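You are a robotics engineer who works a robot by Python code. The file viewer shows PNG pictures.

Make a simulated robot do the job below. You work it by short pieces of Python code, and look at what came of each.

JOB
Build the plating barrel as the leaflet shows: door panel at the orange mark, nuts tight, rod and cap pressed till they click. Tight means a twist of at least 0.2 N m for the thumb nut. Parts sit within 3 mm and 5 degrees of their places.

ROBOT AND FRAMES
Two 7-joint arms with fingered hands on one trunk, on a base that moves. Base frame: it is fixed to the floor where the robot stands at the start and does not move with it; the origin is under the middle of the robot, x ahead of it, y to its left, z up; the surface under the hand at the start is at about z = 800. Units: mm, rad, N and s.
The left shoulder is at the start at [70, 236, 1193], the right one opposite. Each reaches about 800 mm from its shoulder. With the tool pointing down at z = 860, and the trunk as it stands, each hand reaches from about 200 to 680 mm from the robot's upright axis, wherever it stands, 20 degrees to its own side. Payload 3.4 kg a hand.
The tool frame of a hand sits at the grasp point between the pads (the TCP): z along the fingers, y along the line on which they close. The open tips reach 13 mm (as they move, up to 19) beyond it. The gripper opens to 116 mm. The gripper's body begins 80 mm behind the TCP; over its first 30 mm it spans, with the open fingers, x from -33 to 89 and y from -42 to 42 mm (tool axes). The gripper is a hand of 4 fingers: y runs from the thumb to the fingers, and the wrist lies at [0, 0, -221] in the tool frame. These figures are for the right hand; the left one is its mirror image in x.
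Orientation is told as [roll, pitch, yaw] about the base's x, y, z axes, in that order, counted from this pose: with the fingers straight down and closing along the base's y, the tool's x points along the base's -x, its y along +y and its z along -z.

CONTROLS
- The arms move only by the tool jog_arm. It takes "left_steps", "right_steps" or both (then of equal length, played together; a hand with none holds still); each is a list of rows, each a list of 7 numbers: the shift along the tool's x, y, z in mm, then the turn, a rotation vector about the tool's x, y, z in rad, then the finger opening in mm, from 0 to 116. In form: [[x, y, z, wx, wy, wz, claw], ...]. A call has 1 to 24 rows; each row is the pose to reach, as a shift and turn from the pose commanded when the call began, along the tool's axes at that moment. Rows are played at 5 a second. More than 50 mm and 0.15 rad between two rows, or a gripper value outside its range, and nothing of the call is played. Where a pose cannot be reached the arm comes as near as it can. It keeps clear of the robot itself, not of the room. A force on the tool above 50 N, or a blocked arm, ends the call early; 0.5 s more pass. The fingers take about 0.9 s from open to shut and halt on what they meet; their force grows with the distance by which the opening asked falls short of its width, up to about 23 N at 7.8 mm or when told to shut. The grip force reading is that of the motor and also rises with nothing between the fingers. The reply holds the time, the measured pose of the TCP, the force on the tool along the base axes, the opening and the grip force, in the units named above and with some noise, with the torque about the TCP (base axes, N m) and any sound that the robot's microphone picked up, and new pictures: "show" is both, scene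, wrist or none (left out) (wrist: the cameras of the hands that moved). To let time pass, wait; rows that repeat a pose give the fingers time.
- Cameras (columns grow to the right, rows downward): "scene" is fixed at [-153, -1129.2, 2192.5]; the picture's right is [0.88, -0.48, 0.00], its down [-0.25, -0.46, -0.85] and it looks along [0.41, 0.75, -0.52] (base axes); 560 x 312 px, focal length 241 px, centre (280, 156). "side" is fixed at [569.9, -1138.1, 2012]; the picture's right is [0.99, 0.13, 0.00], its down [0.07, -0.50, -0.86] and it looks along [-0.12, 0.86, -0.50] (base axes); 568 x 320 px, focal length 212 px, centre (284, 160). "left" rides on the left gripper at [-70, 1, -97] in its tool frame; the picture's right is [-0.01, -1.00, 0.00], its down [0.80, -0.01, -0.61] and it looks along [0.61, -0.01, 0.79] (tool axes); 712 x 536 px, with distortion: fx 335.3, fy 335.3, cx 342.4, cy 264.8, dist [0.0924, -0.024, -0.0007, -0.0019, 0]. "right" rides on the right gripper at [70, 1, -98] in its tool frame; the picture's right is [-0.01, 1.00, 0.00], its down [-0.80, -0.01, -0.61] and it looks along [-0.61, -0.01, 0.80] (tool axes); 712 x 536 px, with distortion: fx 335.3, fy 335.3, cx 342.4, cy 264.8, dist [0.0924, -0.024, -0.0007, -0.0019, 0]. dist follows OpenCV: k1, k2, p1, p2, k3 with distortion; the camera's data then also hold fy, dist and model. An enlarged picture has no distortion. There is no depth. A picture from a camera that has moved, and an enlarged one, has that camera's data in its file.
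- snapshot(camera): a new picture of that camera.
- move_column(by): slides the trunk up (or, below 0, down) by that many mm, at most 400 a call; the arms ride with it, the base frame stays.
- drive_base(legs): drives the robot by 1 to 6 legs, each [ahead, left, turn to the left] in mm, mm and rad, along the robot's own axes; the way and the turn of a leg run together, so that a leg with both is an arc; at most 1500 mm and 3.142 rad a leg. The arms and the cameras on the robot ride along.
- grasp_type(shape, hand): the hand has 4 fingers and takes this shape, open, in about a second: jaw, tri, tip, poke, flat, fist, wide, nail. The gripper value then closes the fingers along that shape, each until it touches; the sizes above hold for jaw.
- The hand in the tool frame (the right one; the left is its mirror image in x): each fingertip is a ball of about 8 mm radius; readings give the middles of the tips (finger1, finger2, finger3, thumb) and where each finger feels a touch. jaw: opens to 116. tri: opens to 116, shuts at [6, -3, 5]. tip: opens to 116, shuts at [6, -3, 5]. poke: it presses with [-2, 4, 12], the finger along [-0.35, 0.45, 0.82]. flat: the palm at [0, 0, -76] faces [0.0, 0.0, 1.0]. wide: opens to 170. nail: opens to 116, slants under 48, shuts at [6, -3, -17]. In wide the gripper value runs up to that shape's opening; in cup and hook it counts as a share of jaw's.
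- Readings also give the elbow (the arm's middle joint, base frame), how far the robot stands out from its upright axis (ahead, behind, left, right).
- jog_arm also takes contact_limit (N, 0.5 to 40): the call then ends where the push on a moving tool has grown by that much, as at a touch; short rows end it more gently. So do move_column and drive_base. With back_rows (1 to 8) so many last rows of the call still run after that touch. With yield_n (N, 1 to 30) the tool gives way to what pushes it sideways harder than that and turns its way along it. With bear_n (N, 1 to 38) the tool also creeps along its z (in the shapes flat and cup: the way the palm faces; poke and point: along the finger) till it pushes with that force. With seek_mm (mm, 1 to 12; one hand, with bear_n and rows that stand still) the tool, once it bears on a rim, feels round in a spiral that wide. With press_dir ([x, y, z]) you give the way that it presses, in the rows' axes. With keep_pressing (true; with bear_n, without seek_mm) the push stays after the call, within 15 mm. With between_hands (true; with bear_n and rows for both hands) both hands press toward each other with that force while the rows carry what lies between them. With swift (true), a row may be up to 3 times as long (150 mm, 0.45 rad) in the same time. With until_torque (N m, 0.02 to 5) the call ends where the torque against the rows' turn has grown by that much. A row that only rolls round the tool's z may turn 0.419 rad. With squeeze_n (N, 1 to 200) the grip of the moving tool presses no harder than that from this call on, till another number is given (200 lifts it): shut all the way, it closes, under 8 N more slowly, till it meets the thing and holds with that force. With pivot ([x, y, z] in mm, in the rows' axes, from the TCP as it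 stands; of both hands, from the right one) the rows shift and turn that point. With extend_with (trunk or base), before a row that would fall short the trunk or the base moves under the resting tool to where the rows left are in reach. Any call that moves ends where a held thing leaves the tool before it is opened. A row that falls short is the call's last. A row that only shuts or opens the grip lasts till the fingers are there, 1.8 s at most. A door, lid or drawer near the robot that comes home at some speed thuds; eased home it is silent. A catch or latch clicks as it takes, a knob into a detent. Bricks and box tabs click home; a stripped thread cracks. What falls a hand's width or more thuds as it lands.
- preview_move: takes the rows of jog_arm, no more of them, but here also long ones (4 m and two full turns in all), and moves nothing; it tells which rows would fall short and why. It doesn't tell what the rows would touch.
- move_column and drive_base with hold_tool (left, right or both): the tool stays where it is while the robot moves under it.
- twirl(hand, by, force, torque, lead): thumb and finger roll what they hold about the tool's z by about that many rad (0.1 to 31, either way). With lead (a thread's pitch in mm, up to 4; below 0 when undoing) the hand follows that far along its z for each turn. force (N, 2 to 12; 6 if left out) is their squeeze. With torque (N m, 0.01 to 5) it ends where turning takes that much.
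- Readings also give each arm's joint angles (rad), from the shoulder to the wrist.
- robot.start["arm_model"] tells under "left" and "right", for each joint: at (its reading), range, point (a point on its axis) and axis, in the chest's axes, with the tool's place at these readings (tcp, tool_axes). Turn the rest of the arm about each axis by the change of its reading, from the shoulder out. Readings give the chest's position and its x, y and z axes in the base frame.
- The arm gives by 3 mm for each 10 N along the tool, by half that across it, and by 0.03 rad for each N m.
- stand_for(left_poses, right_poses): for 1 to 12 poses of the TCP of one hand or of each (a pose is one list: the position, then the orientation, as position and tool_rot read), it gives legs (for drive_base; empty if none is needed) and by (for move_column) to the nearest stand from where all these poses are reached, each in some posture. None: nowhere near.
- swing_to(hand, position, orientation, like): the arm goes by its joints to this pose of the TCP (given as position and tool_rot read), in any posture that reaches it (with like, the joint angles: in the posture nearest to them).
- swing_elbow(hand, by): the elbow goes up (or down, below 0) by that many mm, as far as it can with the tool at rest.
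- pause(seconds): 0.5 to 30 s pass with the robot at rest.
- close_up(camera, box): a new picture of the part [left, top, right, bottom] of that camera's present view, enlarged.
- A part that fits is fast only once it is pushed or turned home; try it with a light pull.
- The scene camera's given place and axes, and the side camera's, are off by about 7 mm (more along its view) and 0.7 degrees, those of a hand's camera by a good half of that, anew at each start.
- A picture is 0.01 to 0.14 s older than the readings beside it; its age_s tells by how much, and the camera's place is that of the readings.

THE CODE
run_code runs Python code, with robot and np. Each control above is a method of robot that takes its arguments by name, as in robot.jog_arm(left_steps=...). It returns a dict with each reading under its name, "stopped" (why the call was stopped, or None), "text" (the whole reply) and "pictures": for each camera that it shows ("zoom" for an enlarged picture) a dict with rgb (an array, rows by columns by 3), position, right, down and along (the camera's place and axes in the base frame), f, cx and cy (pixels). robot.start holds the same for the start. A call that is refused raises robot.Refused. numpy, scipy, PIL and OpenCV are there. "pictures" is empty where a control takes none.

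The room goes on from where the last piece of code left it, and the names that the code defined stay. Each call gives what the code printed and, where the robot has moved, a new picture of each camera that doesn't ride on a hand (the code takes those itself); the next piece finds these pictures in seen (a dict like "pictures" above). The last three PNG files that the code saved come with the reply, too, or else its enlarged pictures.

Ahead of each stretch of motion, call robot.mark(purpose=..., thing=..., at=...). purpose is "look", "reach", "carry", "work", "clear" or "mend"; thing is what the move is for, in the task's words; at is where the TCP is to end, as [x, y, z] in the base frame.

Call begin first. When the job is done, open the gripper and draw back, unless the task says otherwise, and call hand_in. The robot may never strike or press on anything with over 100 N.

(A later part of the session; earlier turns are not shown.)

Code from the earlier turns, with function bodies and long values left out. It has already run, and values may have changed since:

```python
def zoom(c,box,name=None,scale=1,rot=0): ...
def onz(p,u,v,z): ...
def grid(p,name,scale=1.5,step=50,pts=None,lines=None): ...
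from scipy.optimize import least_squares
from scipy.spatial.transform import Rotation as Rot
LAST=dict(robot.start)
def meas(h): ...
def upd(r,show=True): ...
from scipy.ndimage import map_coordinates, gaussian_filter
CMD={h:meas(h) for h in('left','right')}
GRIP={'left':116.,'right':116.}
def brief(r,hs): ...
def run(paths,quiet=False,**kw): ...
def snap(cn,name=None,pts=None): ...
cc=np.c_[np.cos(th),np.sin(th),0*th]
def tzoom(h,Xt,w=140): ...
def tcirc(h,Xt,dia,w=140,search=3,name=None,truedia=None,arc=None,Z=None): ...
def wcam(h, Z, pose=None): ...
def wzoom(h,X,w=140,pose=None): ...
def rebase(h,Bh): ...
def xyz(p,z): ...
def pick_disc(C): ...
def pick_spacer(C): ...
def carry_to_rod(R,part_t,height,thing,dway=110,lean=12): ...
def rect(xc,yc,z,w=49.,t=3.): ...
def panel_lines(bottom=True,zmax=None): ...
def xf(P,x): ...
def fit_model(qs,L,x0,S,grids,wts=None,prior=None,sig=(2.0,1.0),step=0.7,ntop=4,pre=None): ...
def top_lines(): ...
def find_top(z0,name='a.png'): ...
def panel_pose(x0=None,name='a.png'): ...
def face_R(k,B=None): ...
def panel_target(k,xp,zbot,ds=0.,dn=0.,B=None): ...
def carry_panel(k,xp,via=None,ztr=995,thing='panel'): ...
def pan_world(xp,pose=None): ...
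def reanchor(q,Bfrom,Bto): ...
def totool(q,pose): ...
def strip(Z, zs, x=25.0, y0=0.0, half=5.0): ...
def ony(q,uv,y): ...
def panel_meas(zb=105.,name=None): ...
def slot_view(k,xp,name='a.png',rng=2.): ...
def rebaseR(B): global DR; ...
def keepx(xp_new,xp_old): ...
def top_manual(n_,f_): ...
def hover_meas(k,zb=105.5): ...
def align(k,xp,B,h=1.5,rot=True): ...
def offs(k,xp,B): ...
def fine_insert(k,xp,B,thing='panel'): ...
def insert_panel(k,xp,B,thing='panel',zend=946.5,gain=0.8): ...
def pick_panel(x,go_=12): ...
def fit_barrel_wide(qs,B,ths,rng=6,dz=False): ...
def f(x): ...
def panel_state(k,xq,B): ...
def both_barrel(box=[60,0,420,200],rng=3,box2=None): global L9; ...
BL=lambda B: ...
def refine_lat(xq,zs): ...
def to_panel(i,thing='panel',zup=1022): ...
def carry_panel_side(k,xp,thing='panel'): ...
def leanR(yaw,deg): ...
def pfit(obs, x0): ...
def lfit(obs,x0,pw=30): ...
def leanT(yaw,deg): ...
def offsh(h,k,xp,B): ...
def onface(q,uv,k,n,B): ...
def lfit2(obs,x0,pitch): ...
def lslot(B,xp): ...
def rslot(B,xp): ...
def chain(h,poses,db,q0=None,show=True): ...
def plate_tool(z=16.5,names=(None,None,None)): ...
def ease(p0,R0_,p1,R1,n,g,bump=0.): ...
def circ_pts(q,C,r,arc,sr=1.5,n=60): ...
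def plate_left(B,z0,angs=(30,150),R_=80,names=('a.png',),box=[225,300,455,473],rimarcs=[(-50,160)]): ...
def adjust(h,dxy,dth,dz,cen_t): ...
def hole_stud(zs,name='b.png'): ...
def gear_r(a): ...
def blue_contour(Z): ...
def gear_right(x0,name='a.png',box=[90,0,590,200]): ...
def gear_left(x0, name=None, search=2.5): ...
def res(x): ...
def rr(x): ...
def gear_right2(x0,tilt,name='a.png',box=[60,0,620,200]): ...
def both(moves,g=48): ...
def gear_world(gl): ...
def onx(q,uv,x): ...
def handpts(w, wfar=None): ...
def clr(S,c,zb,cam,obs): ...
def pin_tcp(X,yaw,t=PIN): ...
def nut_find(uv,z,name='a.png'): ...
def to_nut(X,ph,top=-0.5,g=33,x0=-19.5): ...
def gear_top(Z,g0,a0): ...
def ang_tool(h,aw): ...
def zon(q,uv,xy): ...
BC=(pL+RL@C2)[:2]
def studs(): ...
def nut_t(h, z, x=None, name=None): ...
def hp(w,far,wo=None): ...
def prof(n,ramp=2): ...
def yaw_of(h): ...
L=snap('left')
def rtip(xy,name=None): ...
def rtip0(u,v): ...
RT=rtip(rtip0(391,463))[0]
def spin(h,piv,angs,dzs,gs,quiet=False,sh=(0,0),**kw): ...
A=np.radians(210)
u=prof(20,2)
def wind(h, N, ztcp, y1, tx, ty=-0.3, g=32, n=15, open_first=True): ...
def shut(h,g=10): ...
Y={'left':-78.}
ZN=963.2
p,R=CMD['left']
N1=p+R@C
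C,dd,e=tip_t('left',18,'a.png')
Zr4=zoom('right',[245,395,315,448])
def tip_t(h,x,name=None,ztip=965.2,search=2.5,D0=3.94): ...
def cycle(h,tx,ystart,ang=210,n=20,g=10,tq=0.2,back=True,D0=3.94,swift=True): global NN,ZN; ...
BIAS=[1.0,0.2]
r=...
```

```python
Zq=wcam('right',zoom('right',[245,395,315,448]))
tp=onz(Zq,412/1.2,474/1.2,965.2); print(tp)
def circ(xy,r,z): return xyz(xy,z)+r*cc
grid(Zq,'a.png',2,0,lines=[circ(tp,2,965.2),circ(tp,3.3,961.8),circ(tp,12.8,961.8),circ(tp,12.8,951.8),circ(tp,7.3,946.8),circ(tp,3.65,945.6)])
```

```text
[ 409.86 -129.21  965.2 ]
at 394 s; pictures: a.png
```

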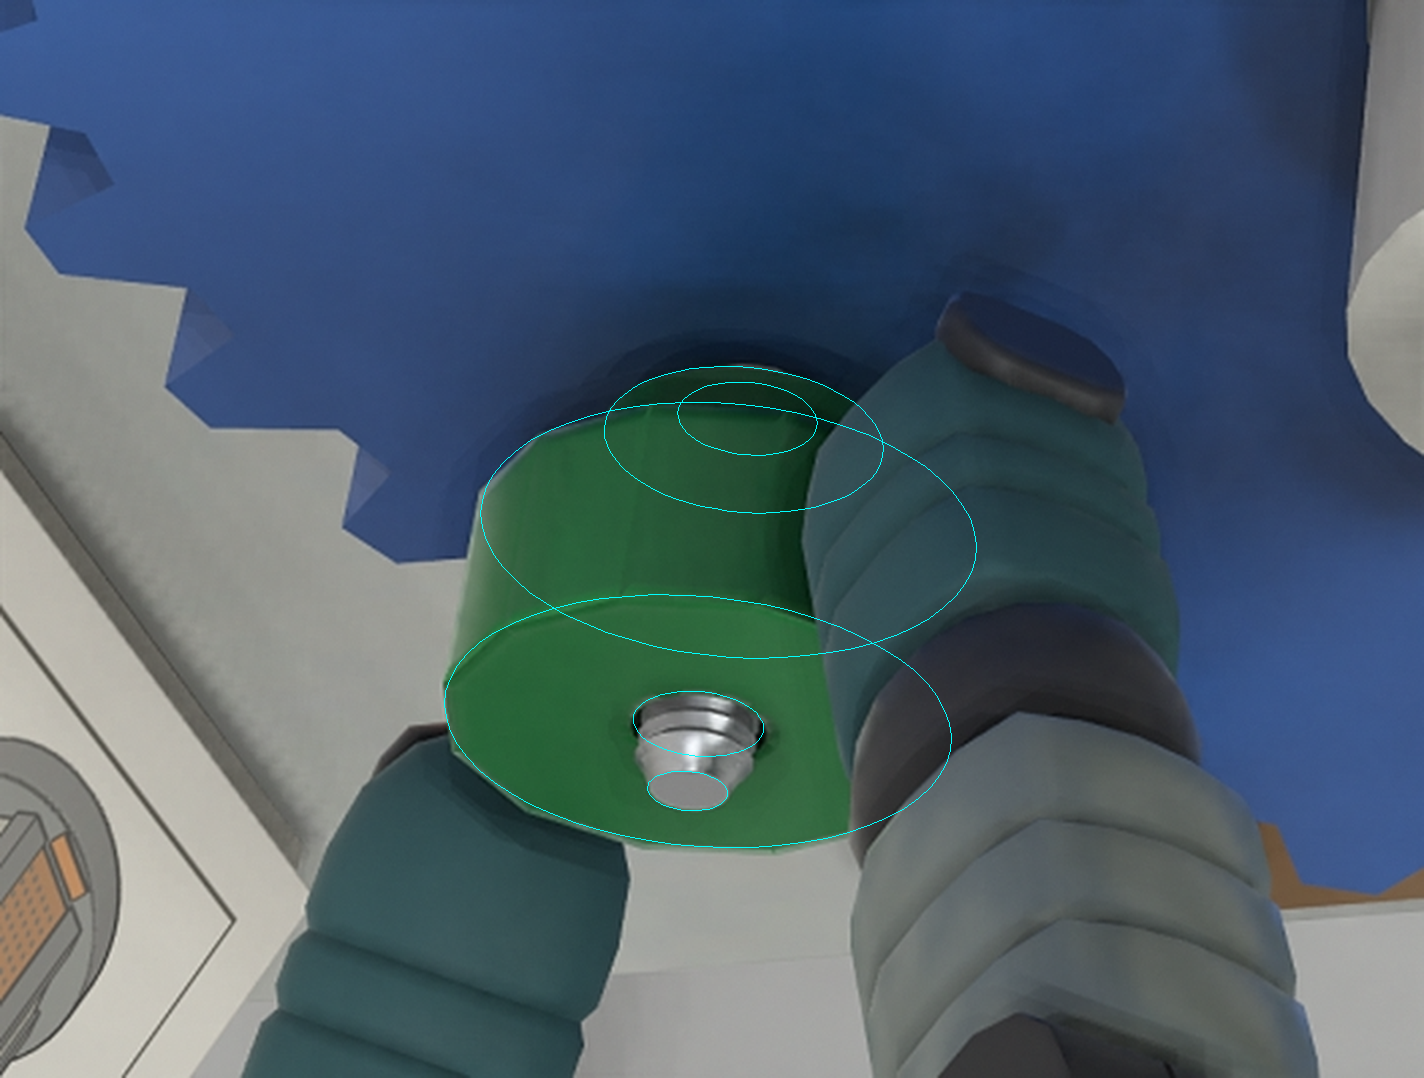

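```python
LEAD=1.25; ZN=961.8
def cycle(h,tx,ystart,ang=210,n=20,g=8,tq=0.2,back=True,D0=3.94,swift=True,zoff=0.3):
    global ZN,NN
    shut(h,g); C,dd=tip_t(h,tx,D0=D0); u=prof(n,2 if swift else 0); A=np.radians(ang)
    kw={'swift':True} if swift else {}
    r=spin(h,[C[0],C[1],0],A*u,LEAD*ang/360*u,[g]*n,quiet=True,until_torque=tq,**kw)
    print('  piv',C,dd,'F',r[h+'_ft_force'],'T',r[h+'_wrist_torque'],'z',r[h+'_position'][2],'yaw %.1f'%np.degrees(r[h+'_tool_rot'][2]),r['stopped'],r.get('heard'))
    if r['stopped']: return r
    Y[h]-=ang; ZN-=LEAD*ang/360
    C,dd=tip_t(h,C[0],D0=D0); p,R=CMD[h]; NN=p+R@C; print('  end',C,dd,NN[:2],'ZN %.2f'%ZN)
    if back: r=wind(h,NN,ZN+zoff,ystart,tx+BIAS[0],BIAS[1])
    return r
for i in range(2):
    r=cycle('left',18.3,132,zoff=0.7)
    grid(zoom('right',[245,395,315,448]),'ab'[i]+'.png',1.2,50)
    if r['stopped']: break
```

```text
grip 20.0 w 14.8 F [-1.2, 1.7, -0.8] touch [None, [20.4, 12.9, 3.6], [18.7, -12.4, 4.2], None]
  piv [19.14 -0.06 -2.87] 3.98 F [0.8, -0.4, -1.4] T [-0.04, -0.02, -0.01] z 961.2 yaw -78.6 None None
  end [17.89 -0.16 -3.71] 3.95 [ 408.11 -133.24] ZN 961.07
  grip 23.1 w 18.4 F [1.2, 1.7, -0.2] touch [None, [18.2, 10.4, 4.8], [18.7, -12.8, 4.3], None]
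  piv [16.88 -0.96 -3.58] 3.94 F [-2.1, -2.7, 0.7] T [-0.04, 0.06, 0.07] z 961.8 yaw -78.4 None None
  end [16.63 -1.11 -4.09] 3.97 [ 407.26 -130.93] ZN 960.34
at 426 s; pictures: scene, side, a.png, b.png
```

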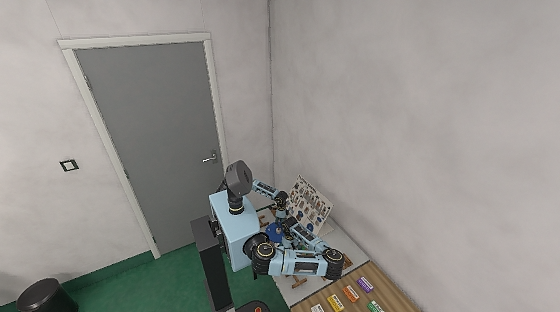

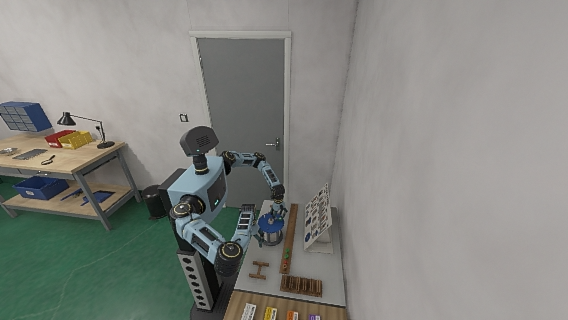

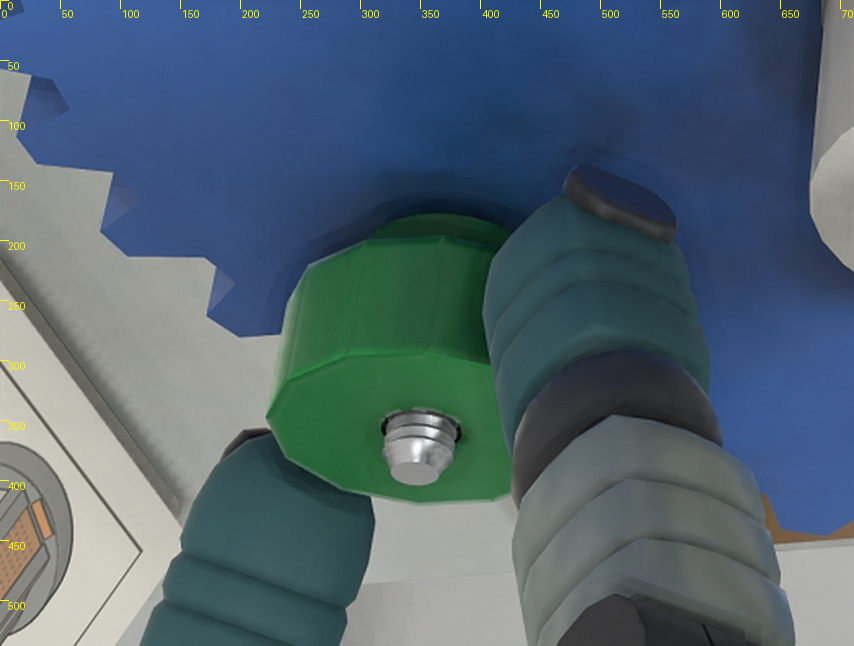

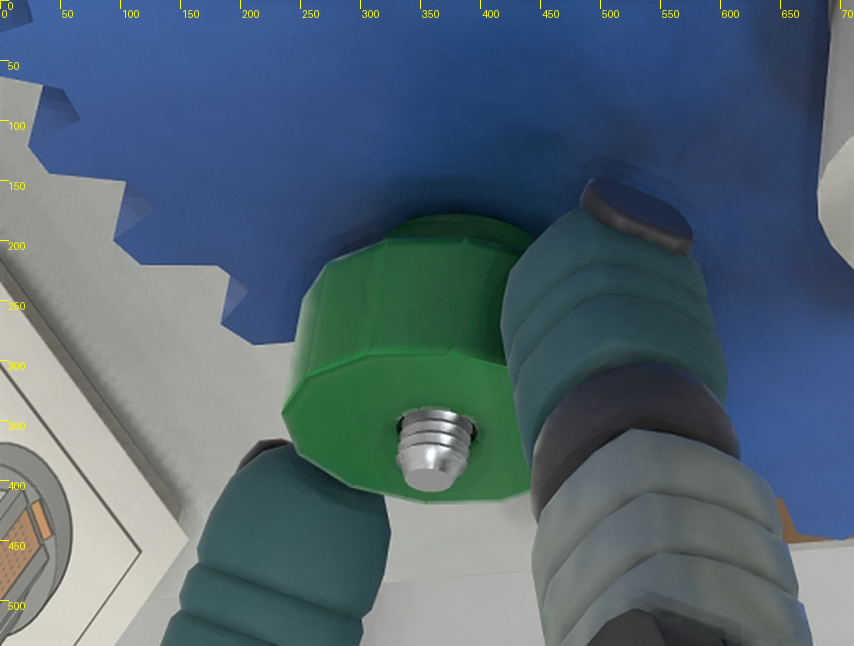

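```python
r=cycle('left',18.3,132,ang=204,n=24,g=4,tq=0.15,swift=False,back=False)
print(r['text'] if r['stopped'] else '')
grid(zoom('right',[245,395,315,448]),'a.png',1.2,50)
L=snap('left'); grid(L,'b.png',1.2,50)
```

```text
grip 23.4 w 12.1 F [-1.8, 1.4, -0.6] touch [None, [18.7, 13.7, 3.5], [19.7, -12.0, 3.9], None]
  piv [18.87  0.06 -4.01] 3.94 F [-1.8, -2.8, -0.8] T [-0.01, 0.0, 0.1] z 961.0 yaw -72.3 None None
Traceback (most recent call last):
  File "code200", line 1, in <module>
    r=cycle('left',18.3,132,ang=204,n=24,g=4,tq=0.15,swift=False,back=False)
  File "code199", line 10, in cycle
    C,dd=tip_t(h,C[0],D0=D0); p,R=CMD[h]; NN=p+R@C; print('  end',C,dd,NN[:2],'ZN %.2f'%ZN)
         ~~~~~^^^^^^^^^^^^^^
  File "code197", line 4, in tip_t
    assert abs(dd-D0)<0.15 and e<0.05,(C,dd,e)
           ^^^^^^^^^^^^^^^^^^^^^^^^^^
AssertionError: (array([17.04, -1.69, -4.53]), np.float64(3.87), np.float64(0.27))
at 439 s; pictures: scene, side, 1132_zoom.png, 1135_zoom.png
```

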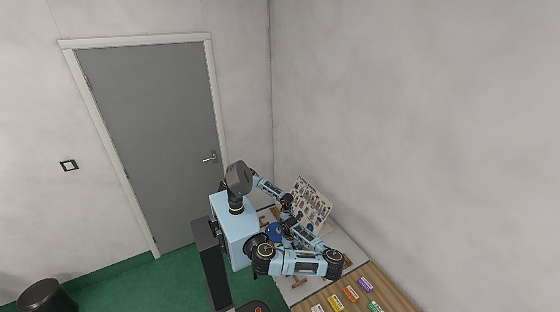

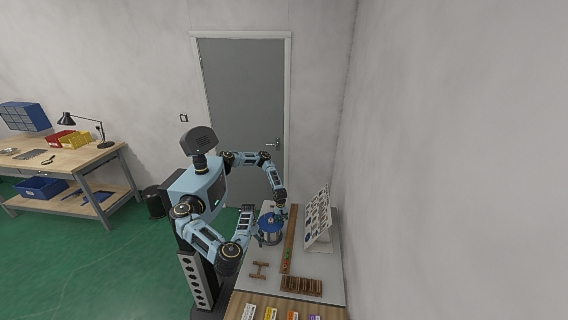

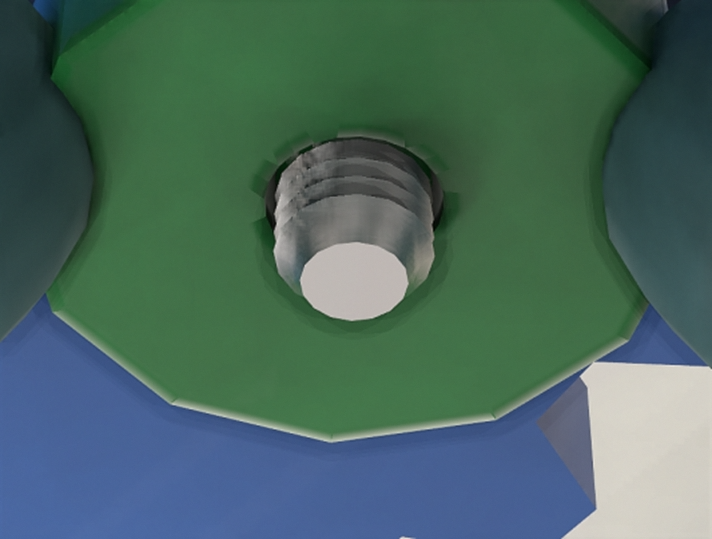

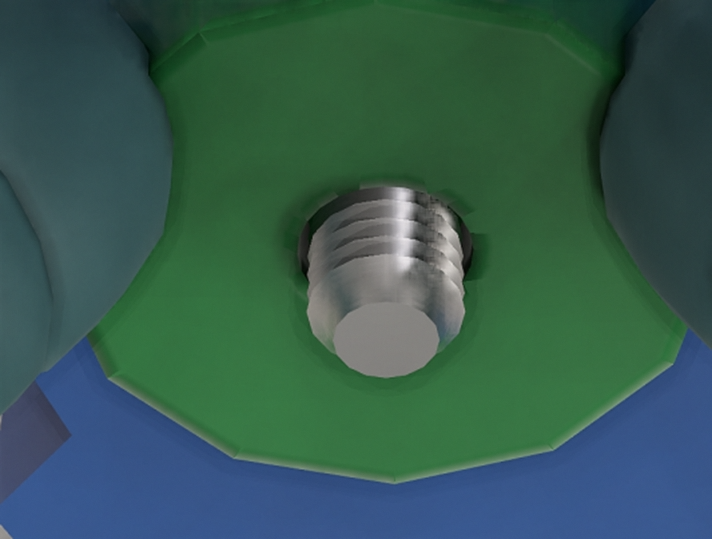

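```python
from scipy import ndimage as ni
def tip_t(h,x,name=None,ztip=965.2,search=2.5,D0=3.94):
    z=0.5*(LAST[h+'_position'][2]+CMD[h][0][2])-ztip; Z=tzoom(h,np.array([x,0,z]),70)
    im=gaussian_filter(Z['rgb'].astype(float),(1.2,1.2,0)); gm=np.hypot(*np.gradient(im.mean(2)))
    flat=(gm<0.45)&(np.ptp(im,axis=2)<22); flat=ni.binary_opening(ni.binary_closing(flat,iterations=1),iterations=4); lab,n=ni.label(flat); best=None
    for i in range(1,n+1):
        a=lab==i; s=a.sum()
        if s<2000 or s>14000: continue
        c=ni.center_of_mass(a); P=onz(Z,c[1],c[0],z)
        if np.hypot(P[0]-x,P[1])<5 and (best is None or s>best[0]): best=(s,P)
    C=best[1]; r=D0/2
    for sr in (.5,.25):
        uv=circ_pts(Z,C,r,(0,355),sr,72); P=np.array([onz(Z,*u,z) for u in uv])
        s=least_squares(lambda q:np.hypot(P[:,0]-q[0],P[:,1]-q[1])-q[2],[C[0],C[1],r],loss='cauchy',f_scale=.03); C=np.array([s.x[0],s.x[1],z]); r=s.x[2]
    if name: grid(Z,name,1.0,0,lines=[C+r*cc])
    dd=2*r; e=np.median(abs(s.fun)); assert abs(dd-D0)<0.15 and e<0.06,(C,dd,e)
    C2=Z['position']+(C-Z['position'])*D0/dd
    return 0.6*C+0.4*C2,round(dd,2)
C,dd=tip_t('left',18,'b.png'); print(C,dd); p,R=CMD['left']; NN=p+R@C; print(NN,Y,ZN)
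grid(zoom('right',[245,395,315,448]),'a.png',1.2,50)
```

```text
[22.49 -1.24 -4.32] 3.92
[ 404.72 -127.47  964.66] {'left': -72} 959.6333333333333
at 442 s; pictures: b.png, a.png
```

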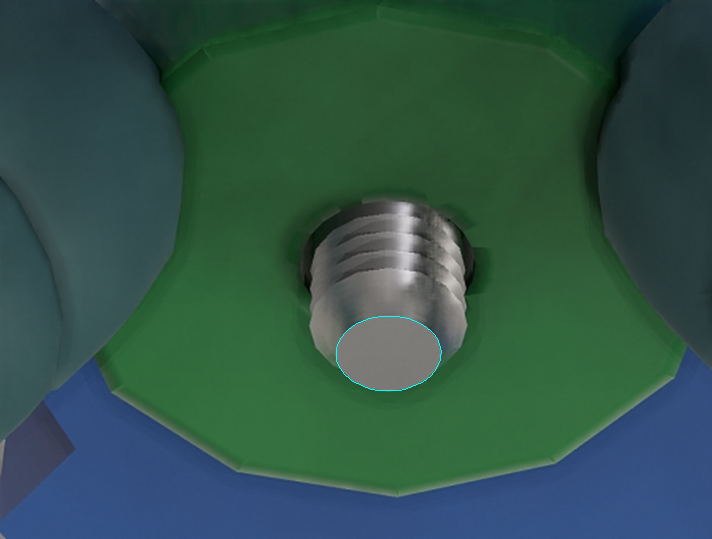

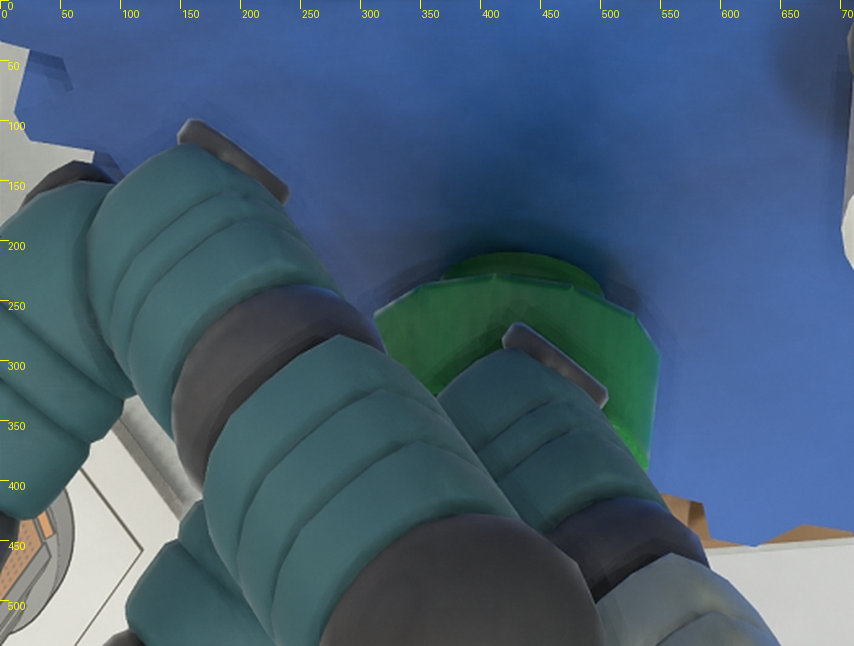

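```python
r=wind('left',NN,ZN+0.8,132,18.6+BIAS[0],BIAS[1])
C,dd=tip_t('left',18.5,'b.png'); print(C,dd,r['left_position'],CMD['left'][0],r['left_fingertips'],r['left_ft_force'])
grid(zoom('right',[245,395,315,448]),'a.png',1.2,50)
```

```text
[14.7  -1.71 -4.97] 3.95 [391.7, -114.6, 960.2] [ 391.75 -112.77  960.43] [[-19.0, 23.5, 4.9], [19.4, 24.9, 5.4], [18.7, -23.6, 4.7], [-18.8, -23.7, 5.8]] [0.5, 0.8, 0.9]
at 449 s; pictures: scene, side, b.png, a.png
```

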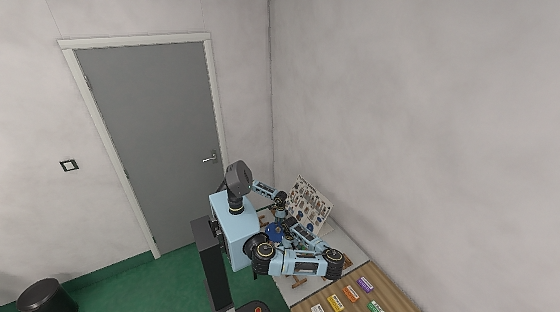

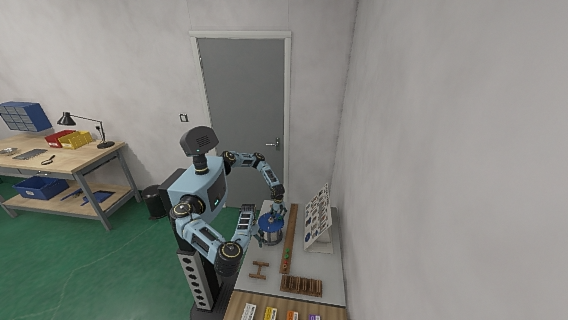

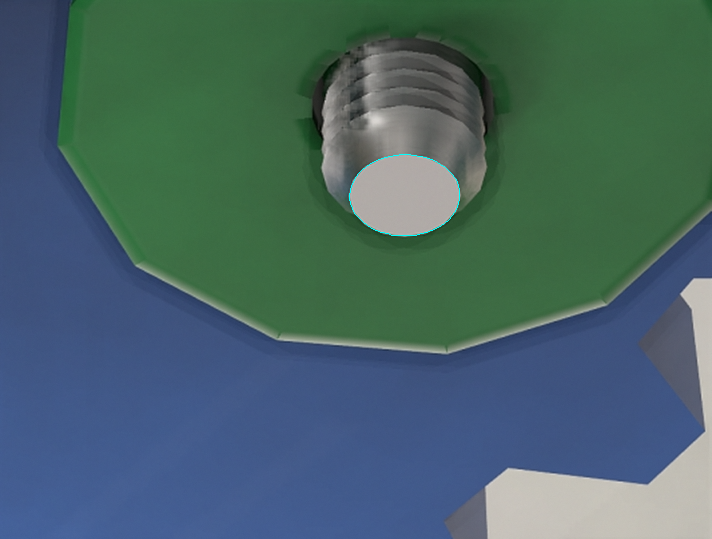

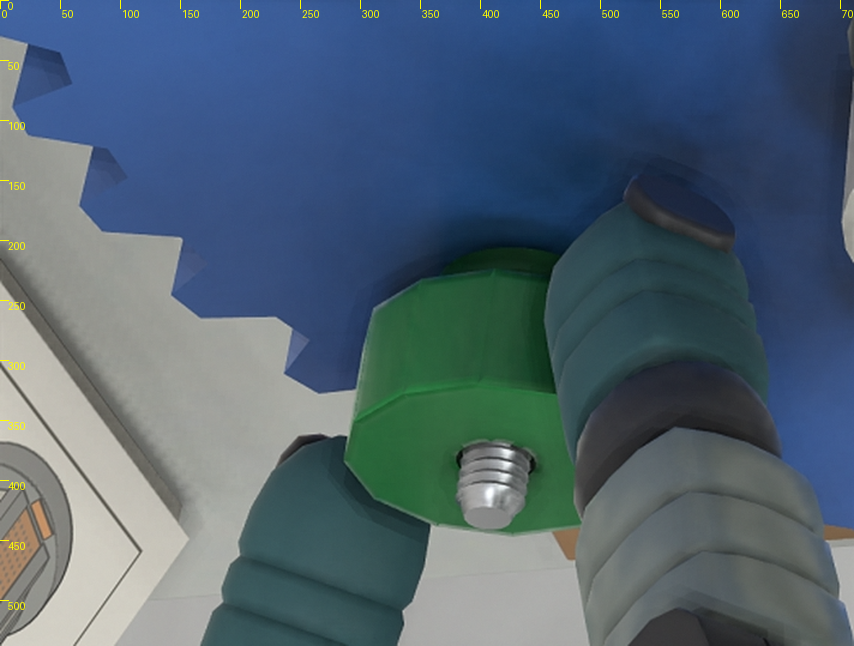

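```python
def trim(h,C,tx,ty=-0.4,over=0.5,dz=0):
    d=np.array([C[0]-tx,C[1]-ty,0]); d=d*(1+over/np.linalg.norm(d)); d[2]=dz; p,R=CMD[h]
    return run({h:[(p+R@d*0.6,R,GRIP[h]),(p+R@d,R,GRIP[h])]},quiet=True)
r=trim('left',C,18.6); C,dd=tip_t('left',18.5,'b.png'); print(C,dd,r['left_position'],CMD['left'][0])
L=snap('left'); grid(L,'a.png',1.5,50)
```

```text
[18.84  0.05 -5.02] 3.94 [391.6, -108.5, 960.0] [ 389.92 -108.54  960.43]
at 450 s; pictures: scene, side, b.png, a.png
```

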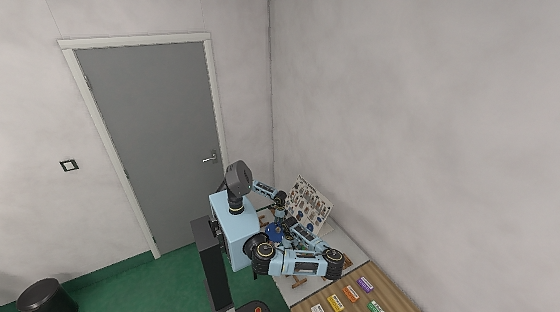

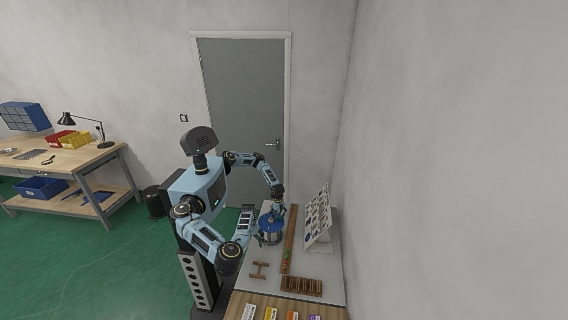

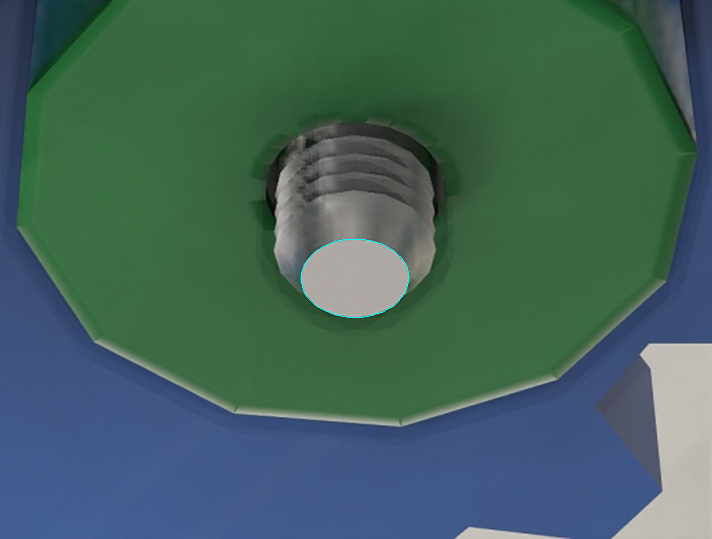

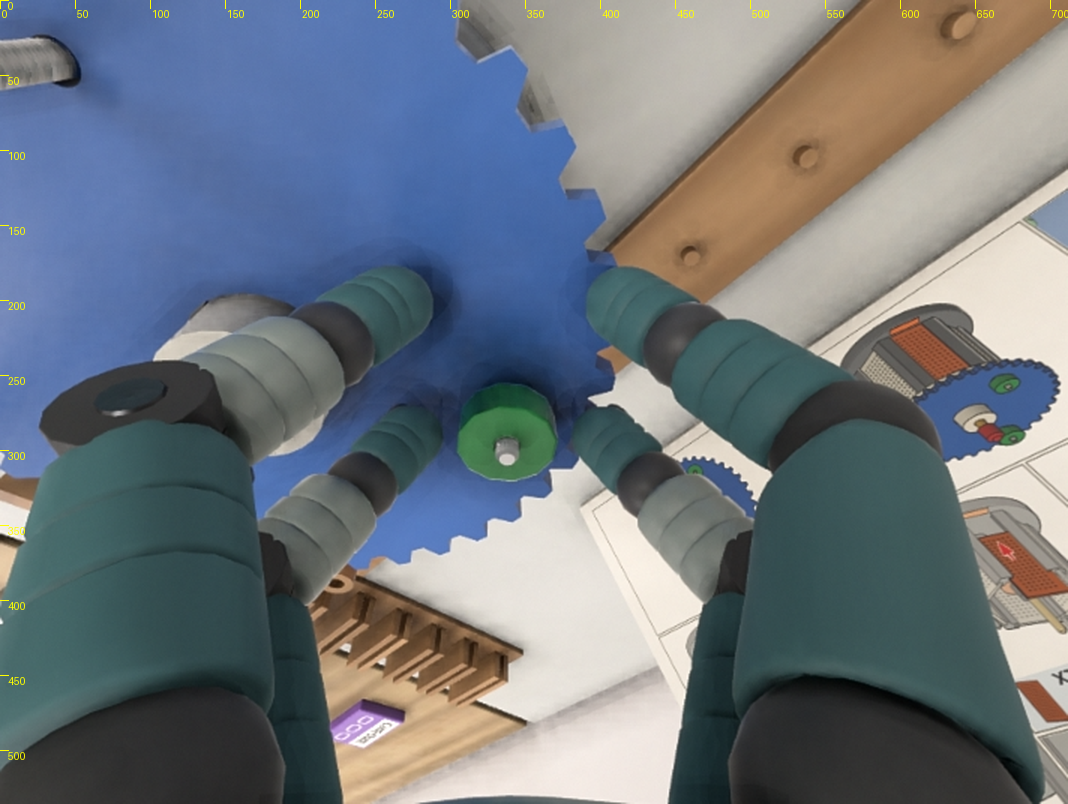

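```python
def bar_right():
    q=wcam('right',snap('right')); out=[]
    Z=wzoom('right',xyz(BC,961.6),120); C,C2,dd,e=tcirc('right',xyz(BC,961.6)+[1.2,2.5,0],36,search=8,Z=Z,name='a.png'); print('hub',C,dd,e); return C[:2]
hb=bar_right()
Zq=wcam('right',zoom('right',[245,395,315,448])); tp=onz(Zq,488/1.2,517/1.2,965.2)[:2]; d=tp-hb; print(tp,np.linalg.norm(d),np.degrees(np.arctan2(d[1],d[0])))
```

```text
hub [ 349.23 -151.03  961.6 ] 36.23 0.05
[ 405.67 -121.05] 63.91364805743291 27.977521116157824
at 450 s; pictures: a.png
```

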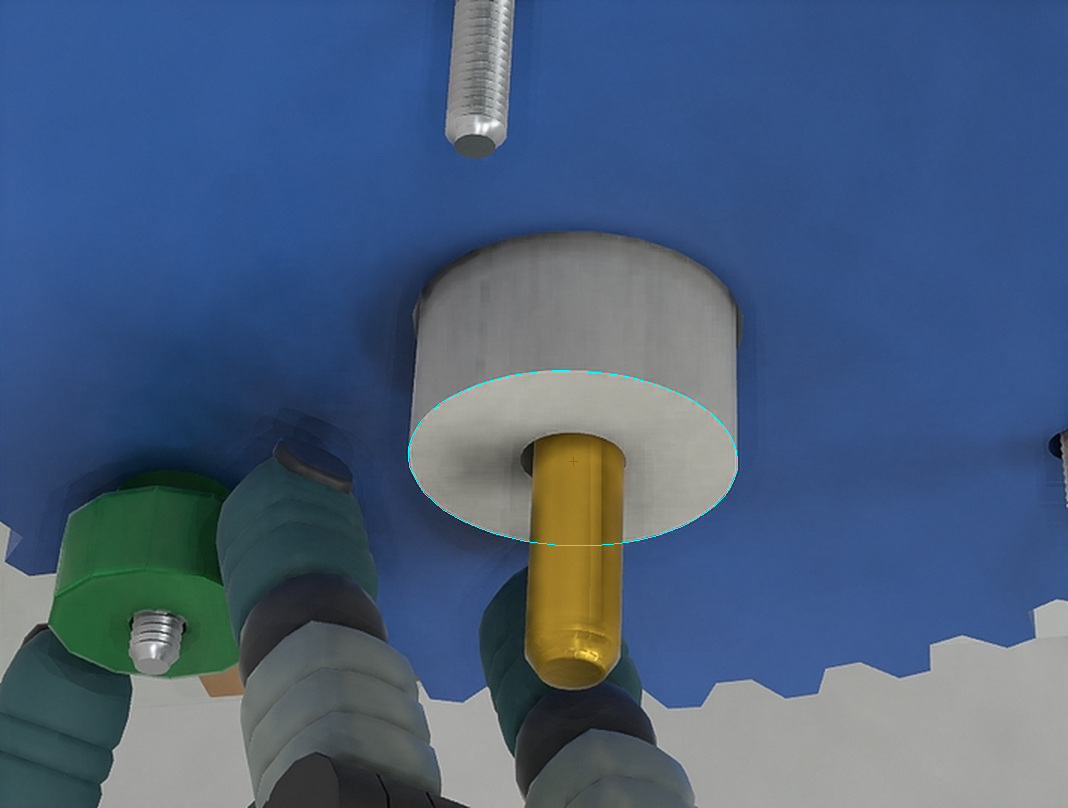

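```python
def tq_nut(r,h,piv):
    R=CMD[h][1]; d=R@np.array([piv[0],piv[1],0])/1000; F=np.array(r[h+'_ft_force']); return r[h+'_wrist_torque'][2]-(d[0]*F[1]-d[1]*F[0])
shut('left',8)
u=np.arange(1,25)/24; piv=[C[0],C[1]-0.2,0]
r=spin('left',piv,np.radians(144)*u,0.35*u,[8]*24,until_torque=0.2)
print('torque about nut %.3f'%tq_nut(r,'left',piv))
C,dd=tip_t('left',18.5,'b.png'); print(C,dd)
grid(zoom('right',[245,395,315,448]),'a.png',1.2,50)
```

```text
grip 16.4 w 13.6 F [0.3, 0.5, -1.9] touch [None, [18.4, 12.6, 4.5], [19.3, -12.1, 5.4], None]
left p [422.3, -126.8, 960.0] rot [0.06, 0.06, -12.2] F [2.3, -1.0, -0.4] T [-0.02, -0.01, 0.08] w 13.5 gf 16.3 q [1.047, 0.901, -1.497, 1.836, -1.983, 1.333, -0.808]
  > left_touch: [-, [17.2, 12.2, 4.7], [18.8, -12.1, 5.1], -]
  > left joints allow a turn about the tool's z of: [2.269, -4.363]
torque about nut 0.070
[18.58 -0.54 -5.38] 3.96
at 461 s; pictures: scene, side, b.png, a.png
```

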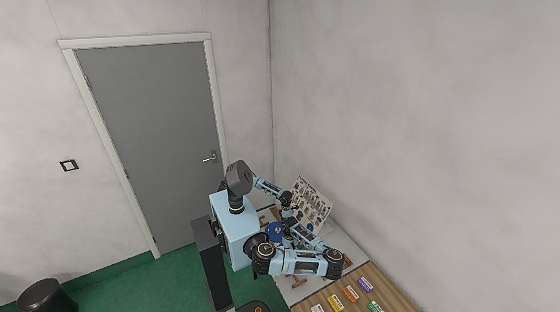

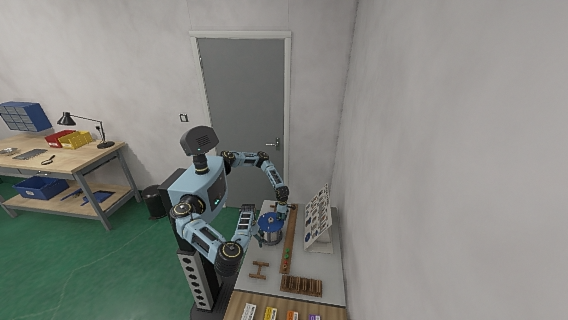

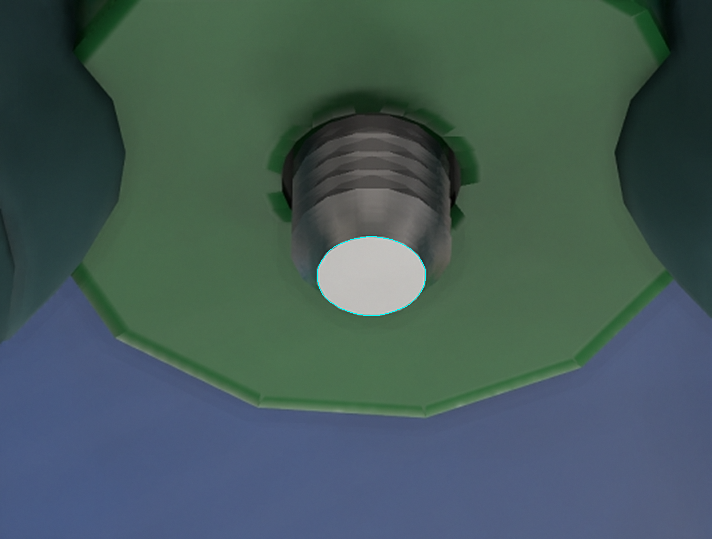

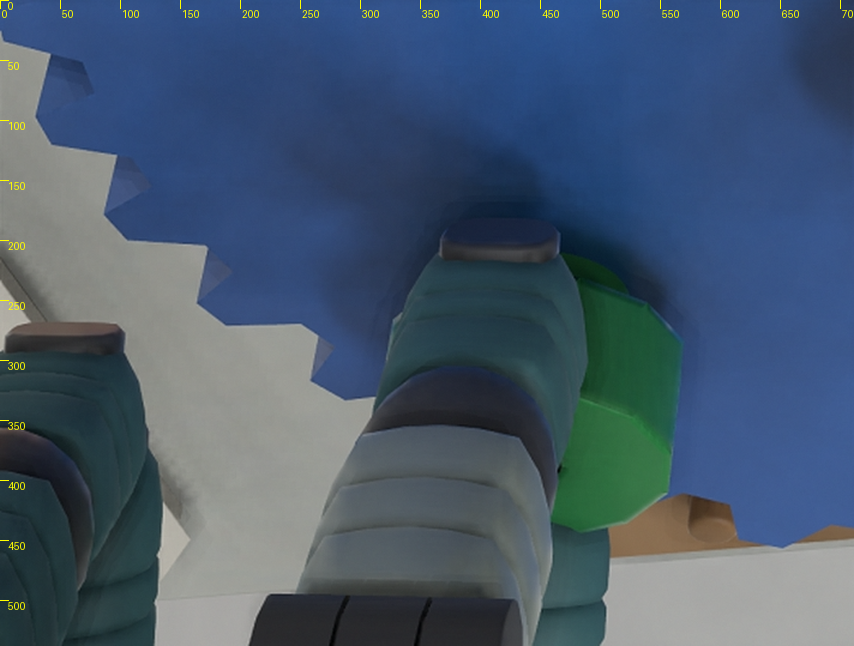

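```python
Y['left']=-12; ZN=959.3
u=np.arange(1,13)/12; piv=[C[0],C[1],0]
r=spin('left',piv,np.radians(62)*u,0.15*u,[8]*12,until_torque=0.18)
print('torque about nut %.3f'%tq_nut(r,'left',piv))
C,dd=tip_t('left',18.5,'b.png'); print(C,dd)
grid(zoom('right',[245,395,315,448]),'a.png',1.2,50)
```

```text
left p [408.0, -141.7, 960.4] rot [0.17, -0.17, -74.03] F [0.6, -1.5, -1.4] T [-0.03, -0.01, 0.15] w 13.5 gf 16.4 q [1.14, 0.894, -1.625, 1.892, -1.967, 1.288, -1.798]
  > left_touch: [-, [18.0, 11.8, 3.1], [19.1, -12.1, 5.3], -]
  > left joints allow a turn about the tool's z of: [1.222, -5.411]
torque about nut 0.152
[18.53 -0.41 -5.34] 3.97
at 464 s; pictures: scene, side, b.png, a.png
```

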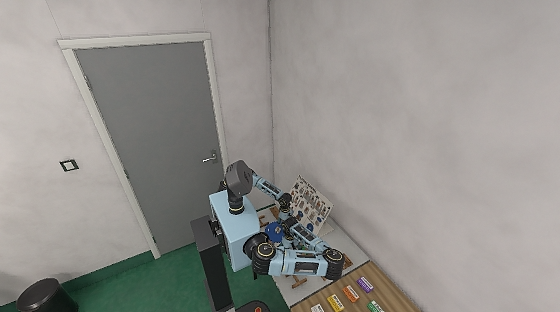

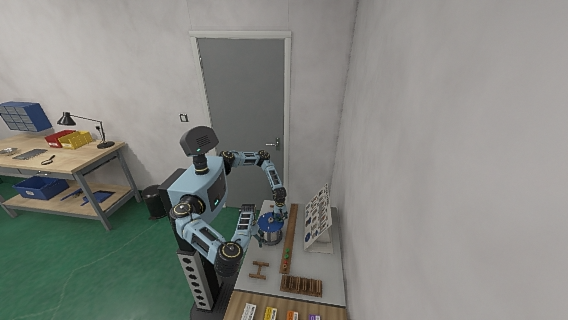

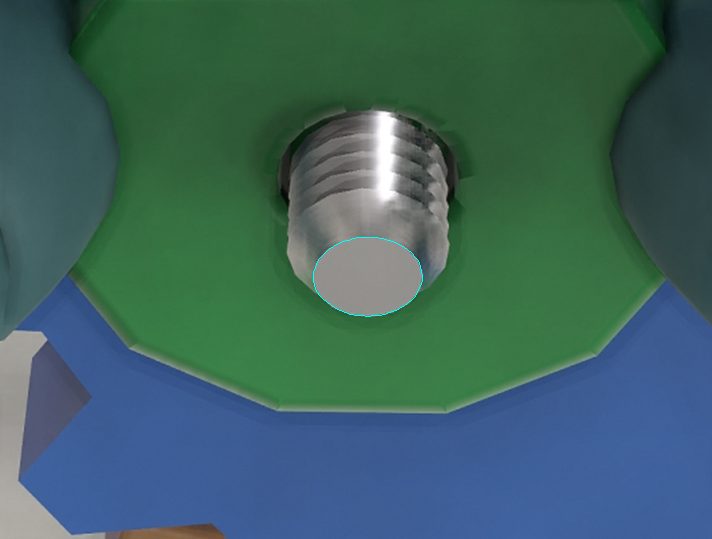

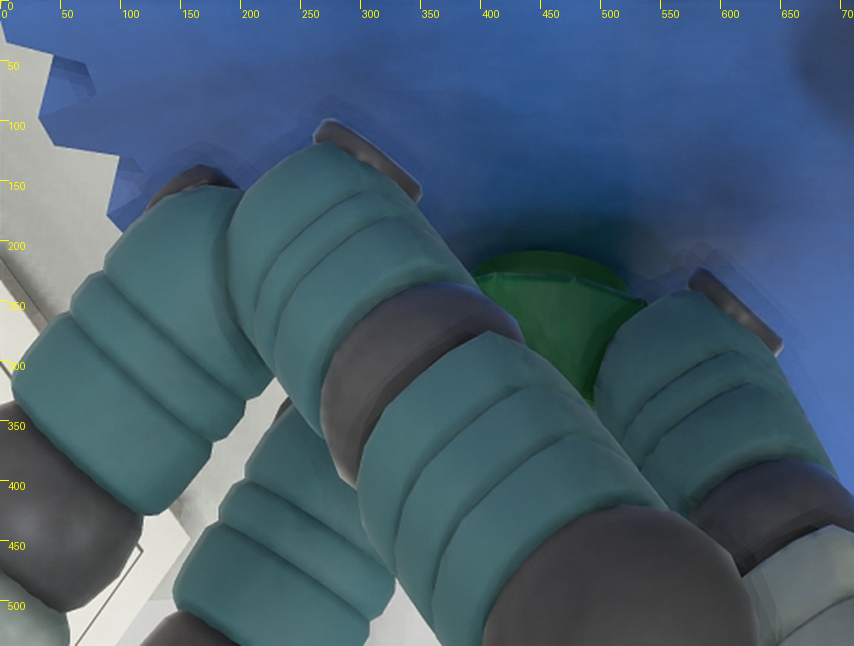

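```python
Y['left']=-74
u=np.array([.25,.5,.75,1,1,1]); piv=[C[0],C[1],0]
r=spin('left',piv,np.radians(10)*u,0*u,[4]*6,until_torque=0.2)
print('torque about nut %.3f'%tq_nut(r,'left',piv))
C,dd=tip_t('left',18.5,'b.png'); print(C,dd)
grid(zoom('right',[245,395,315,448]),'a.png',1.2,50)
```

```text
left p [404.5, -143.6, 960.1] rot [0.06, -0.23, -84.17] F [-0.4, -2.4, -1.6] T [-0.03, -0.02, 0.21] w 13.7 gf 22.7 q [1.148, 0.897, -1.641, 1.904, -1.967, 1.285, -1.962]
  > left_mean force: [0.08, -1.92, -1.33]
  > left_touch: [-, [17.7, 12.1, 4.0], [18.8, -12.3, 4.8], -]
  > right_mean force: [-0.11, -0.07, -0.18]
  > left joints allow a turn about the tool's z of: [1.047, -5.585]
torque about nut 0.197
[18.45 -0.44 -5.48] 3.97
at 467 s; pictures: scene, side, b.png, a.png
```

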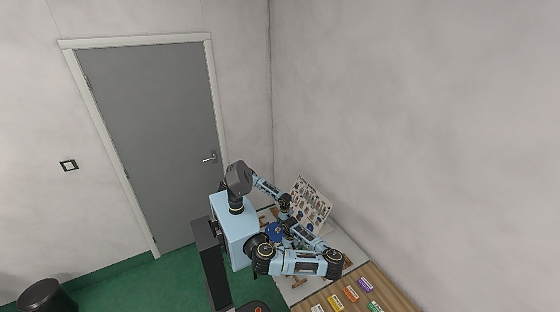

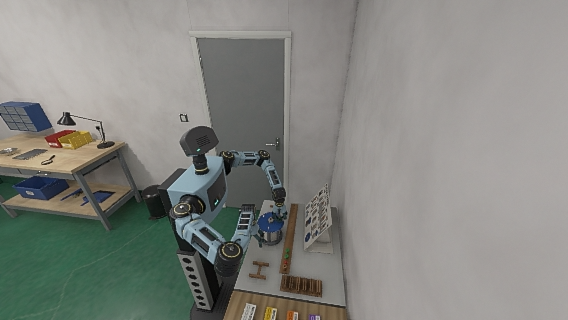

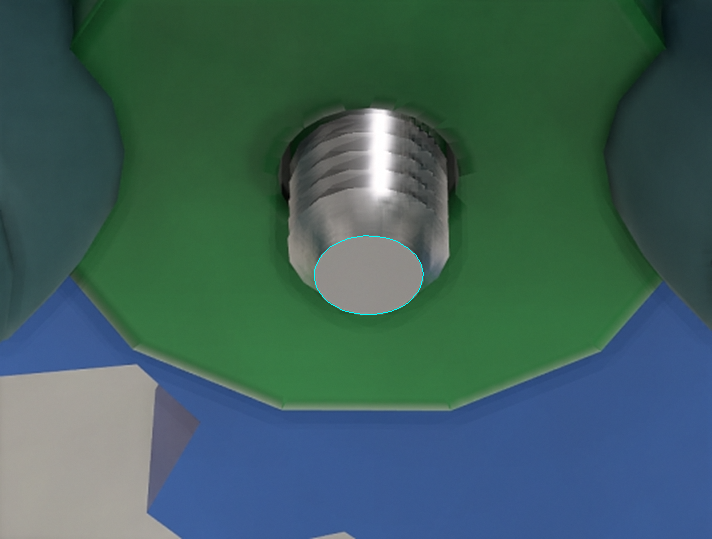

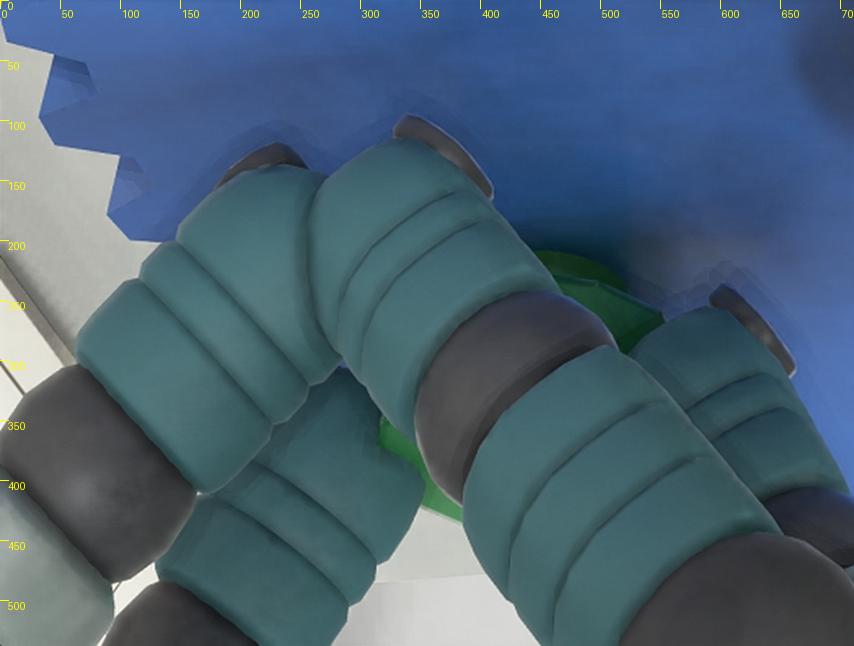

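```python
Y['left']=-84; p,R=CMD['left']; NN=p+R@C
r=wind('left',NN,p[2],-24,18.8,-0.4,n=5)
C,dd=tip_t('left',18.5,'b.png'); print(C,dd,r['left_position'],CMD['left'][0],r['left_ft_force'],r['left_wrist_torque'])
```

```text
[17.26  0.02 -5.45] 3.94 [419.0, -132.1, 959.6] [ 420.27 -130.26  959.93] [-0.3, 0.3, -0.2] [-0.02, 0.03, 0.01]
at 472 s; pictures: scene, side, b.png
```

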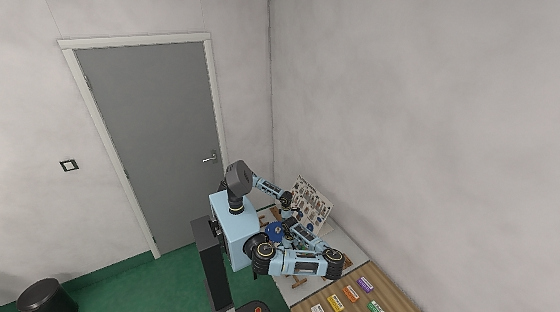

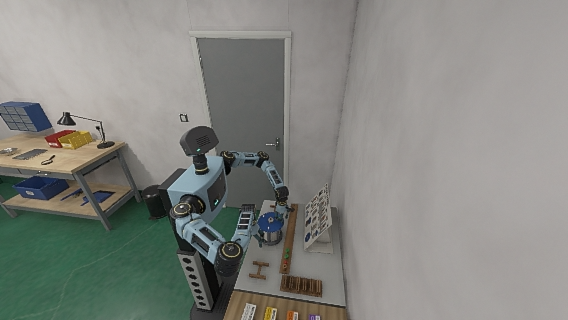

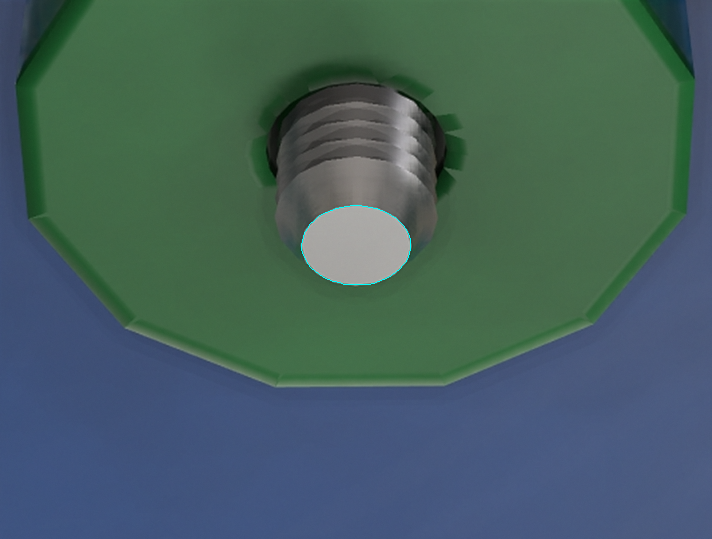

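```python
shut('left',5)
u=np.arange(1,15)/14; piv=[C[0],C[1]-0.2,0]
r=spin('left',piv,np.radians(48)*u,0.1*u,[5]*14,until_torque=0.28)
print('torque about nut %.3f'%tq_nut(r,'left',piv))
C,dd=tip_t('left',18,'b.png'); print(C,dd)
grid(zoom('right',[245,395,315,448]),'a.png',1.2,50)
```

```text
grip 16.0 w 10.5 F [-1.0, 0.2, -1.3] touch [None, [18.4, 12.5, 4.4], [17.5, -12.3, 5.1], None]
left p [417.0, -136.9, 961.2] rot [-0.17, -0.34, -45.66] F [-0.2, -2.3, -1.1] T [-0.09, 0.02, 0.21] w 10.4 gf 16.2 q [1.105, 0.89, -1.576, 1.857, -1.967, 1.302, -1.346]
  > left_touch: [-, [17.3, 11.3, 4.3], [18.2, -11.9, 4.5], -]
  > left joints allow a turn about the tool's z of: [1.571, -4.887]
  > stopped in row 8 (left hand): the torque grew by the amount asked; the commanded pose is now the measured one
STOPPED stopped in row 8 (left hand): the torque grew by the amount asked; the commanded pose is now the measured one
torque about nut 0.180
[18.76 -0.12 -4.63] 4.01
at 480 s; pictures: scene, side, b.png, a.png
```

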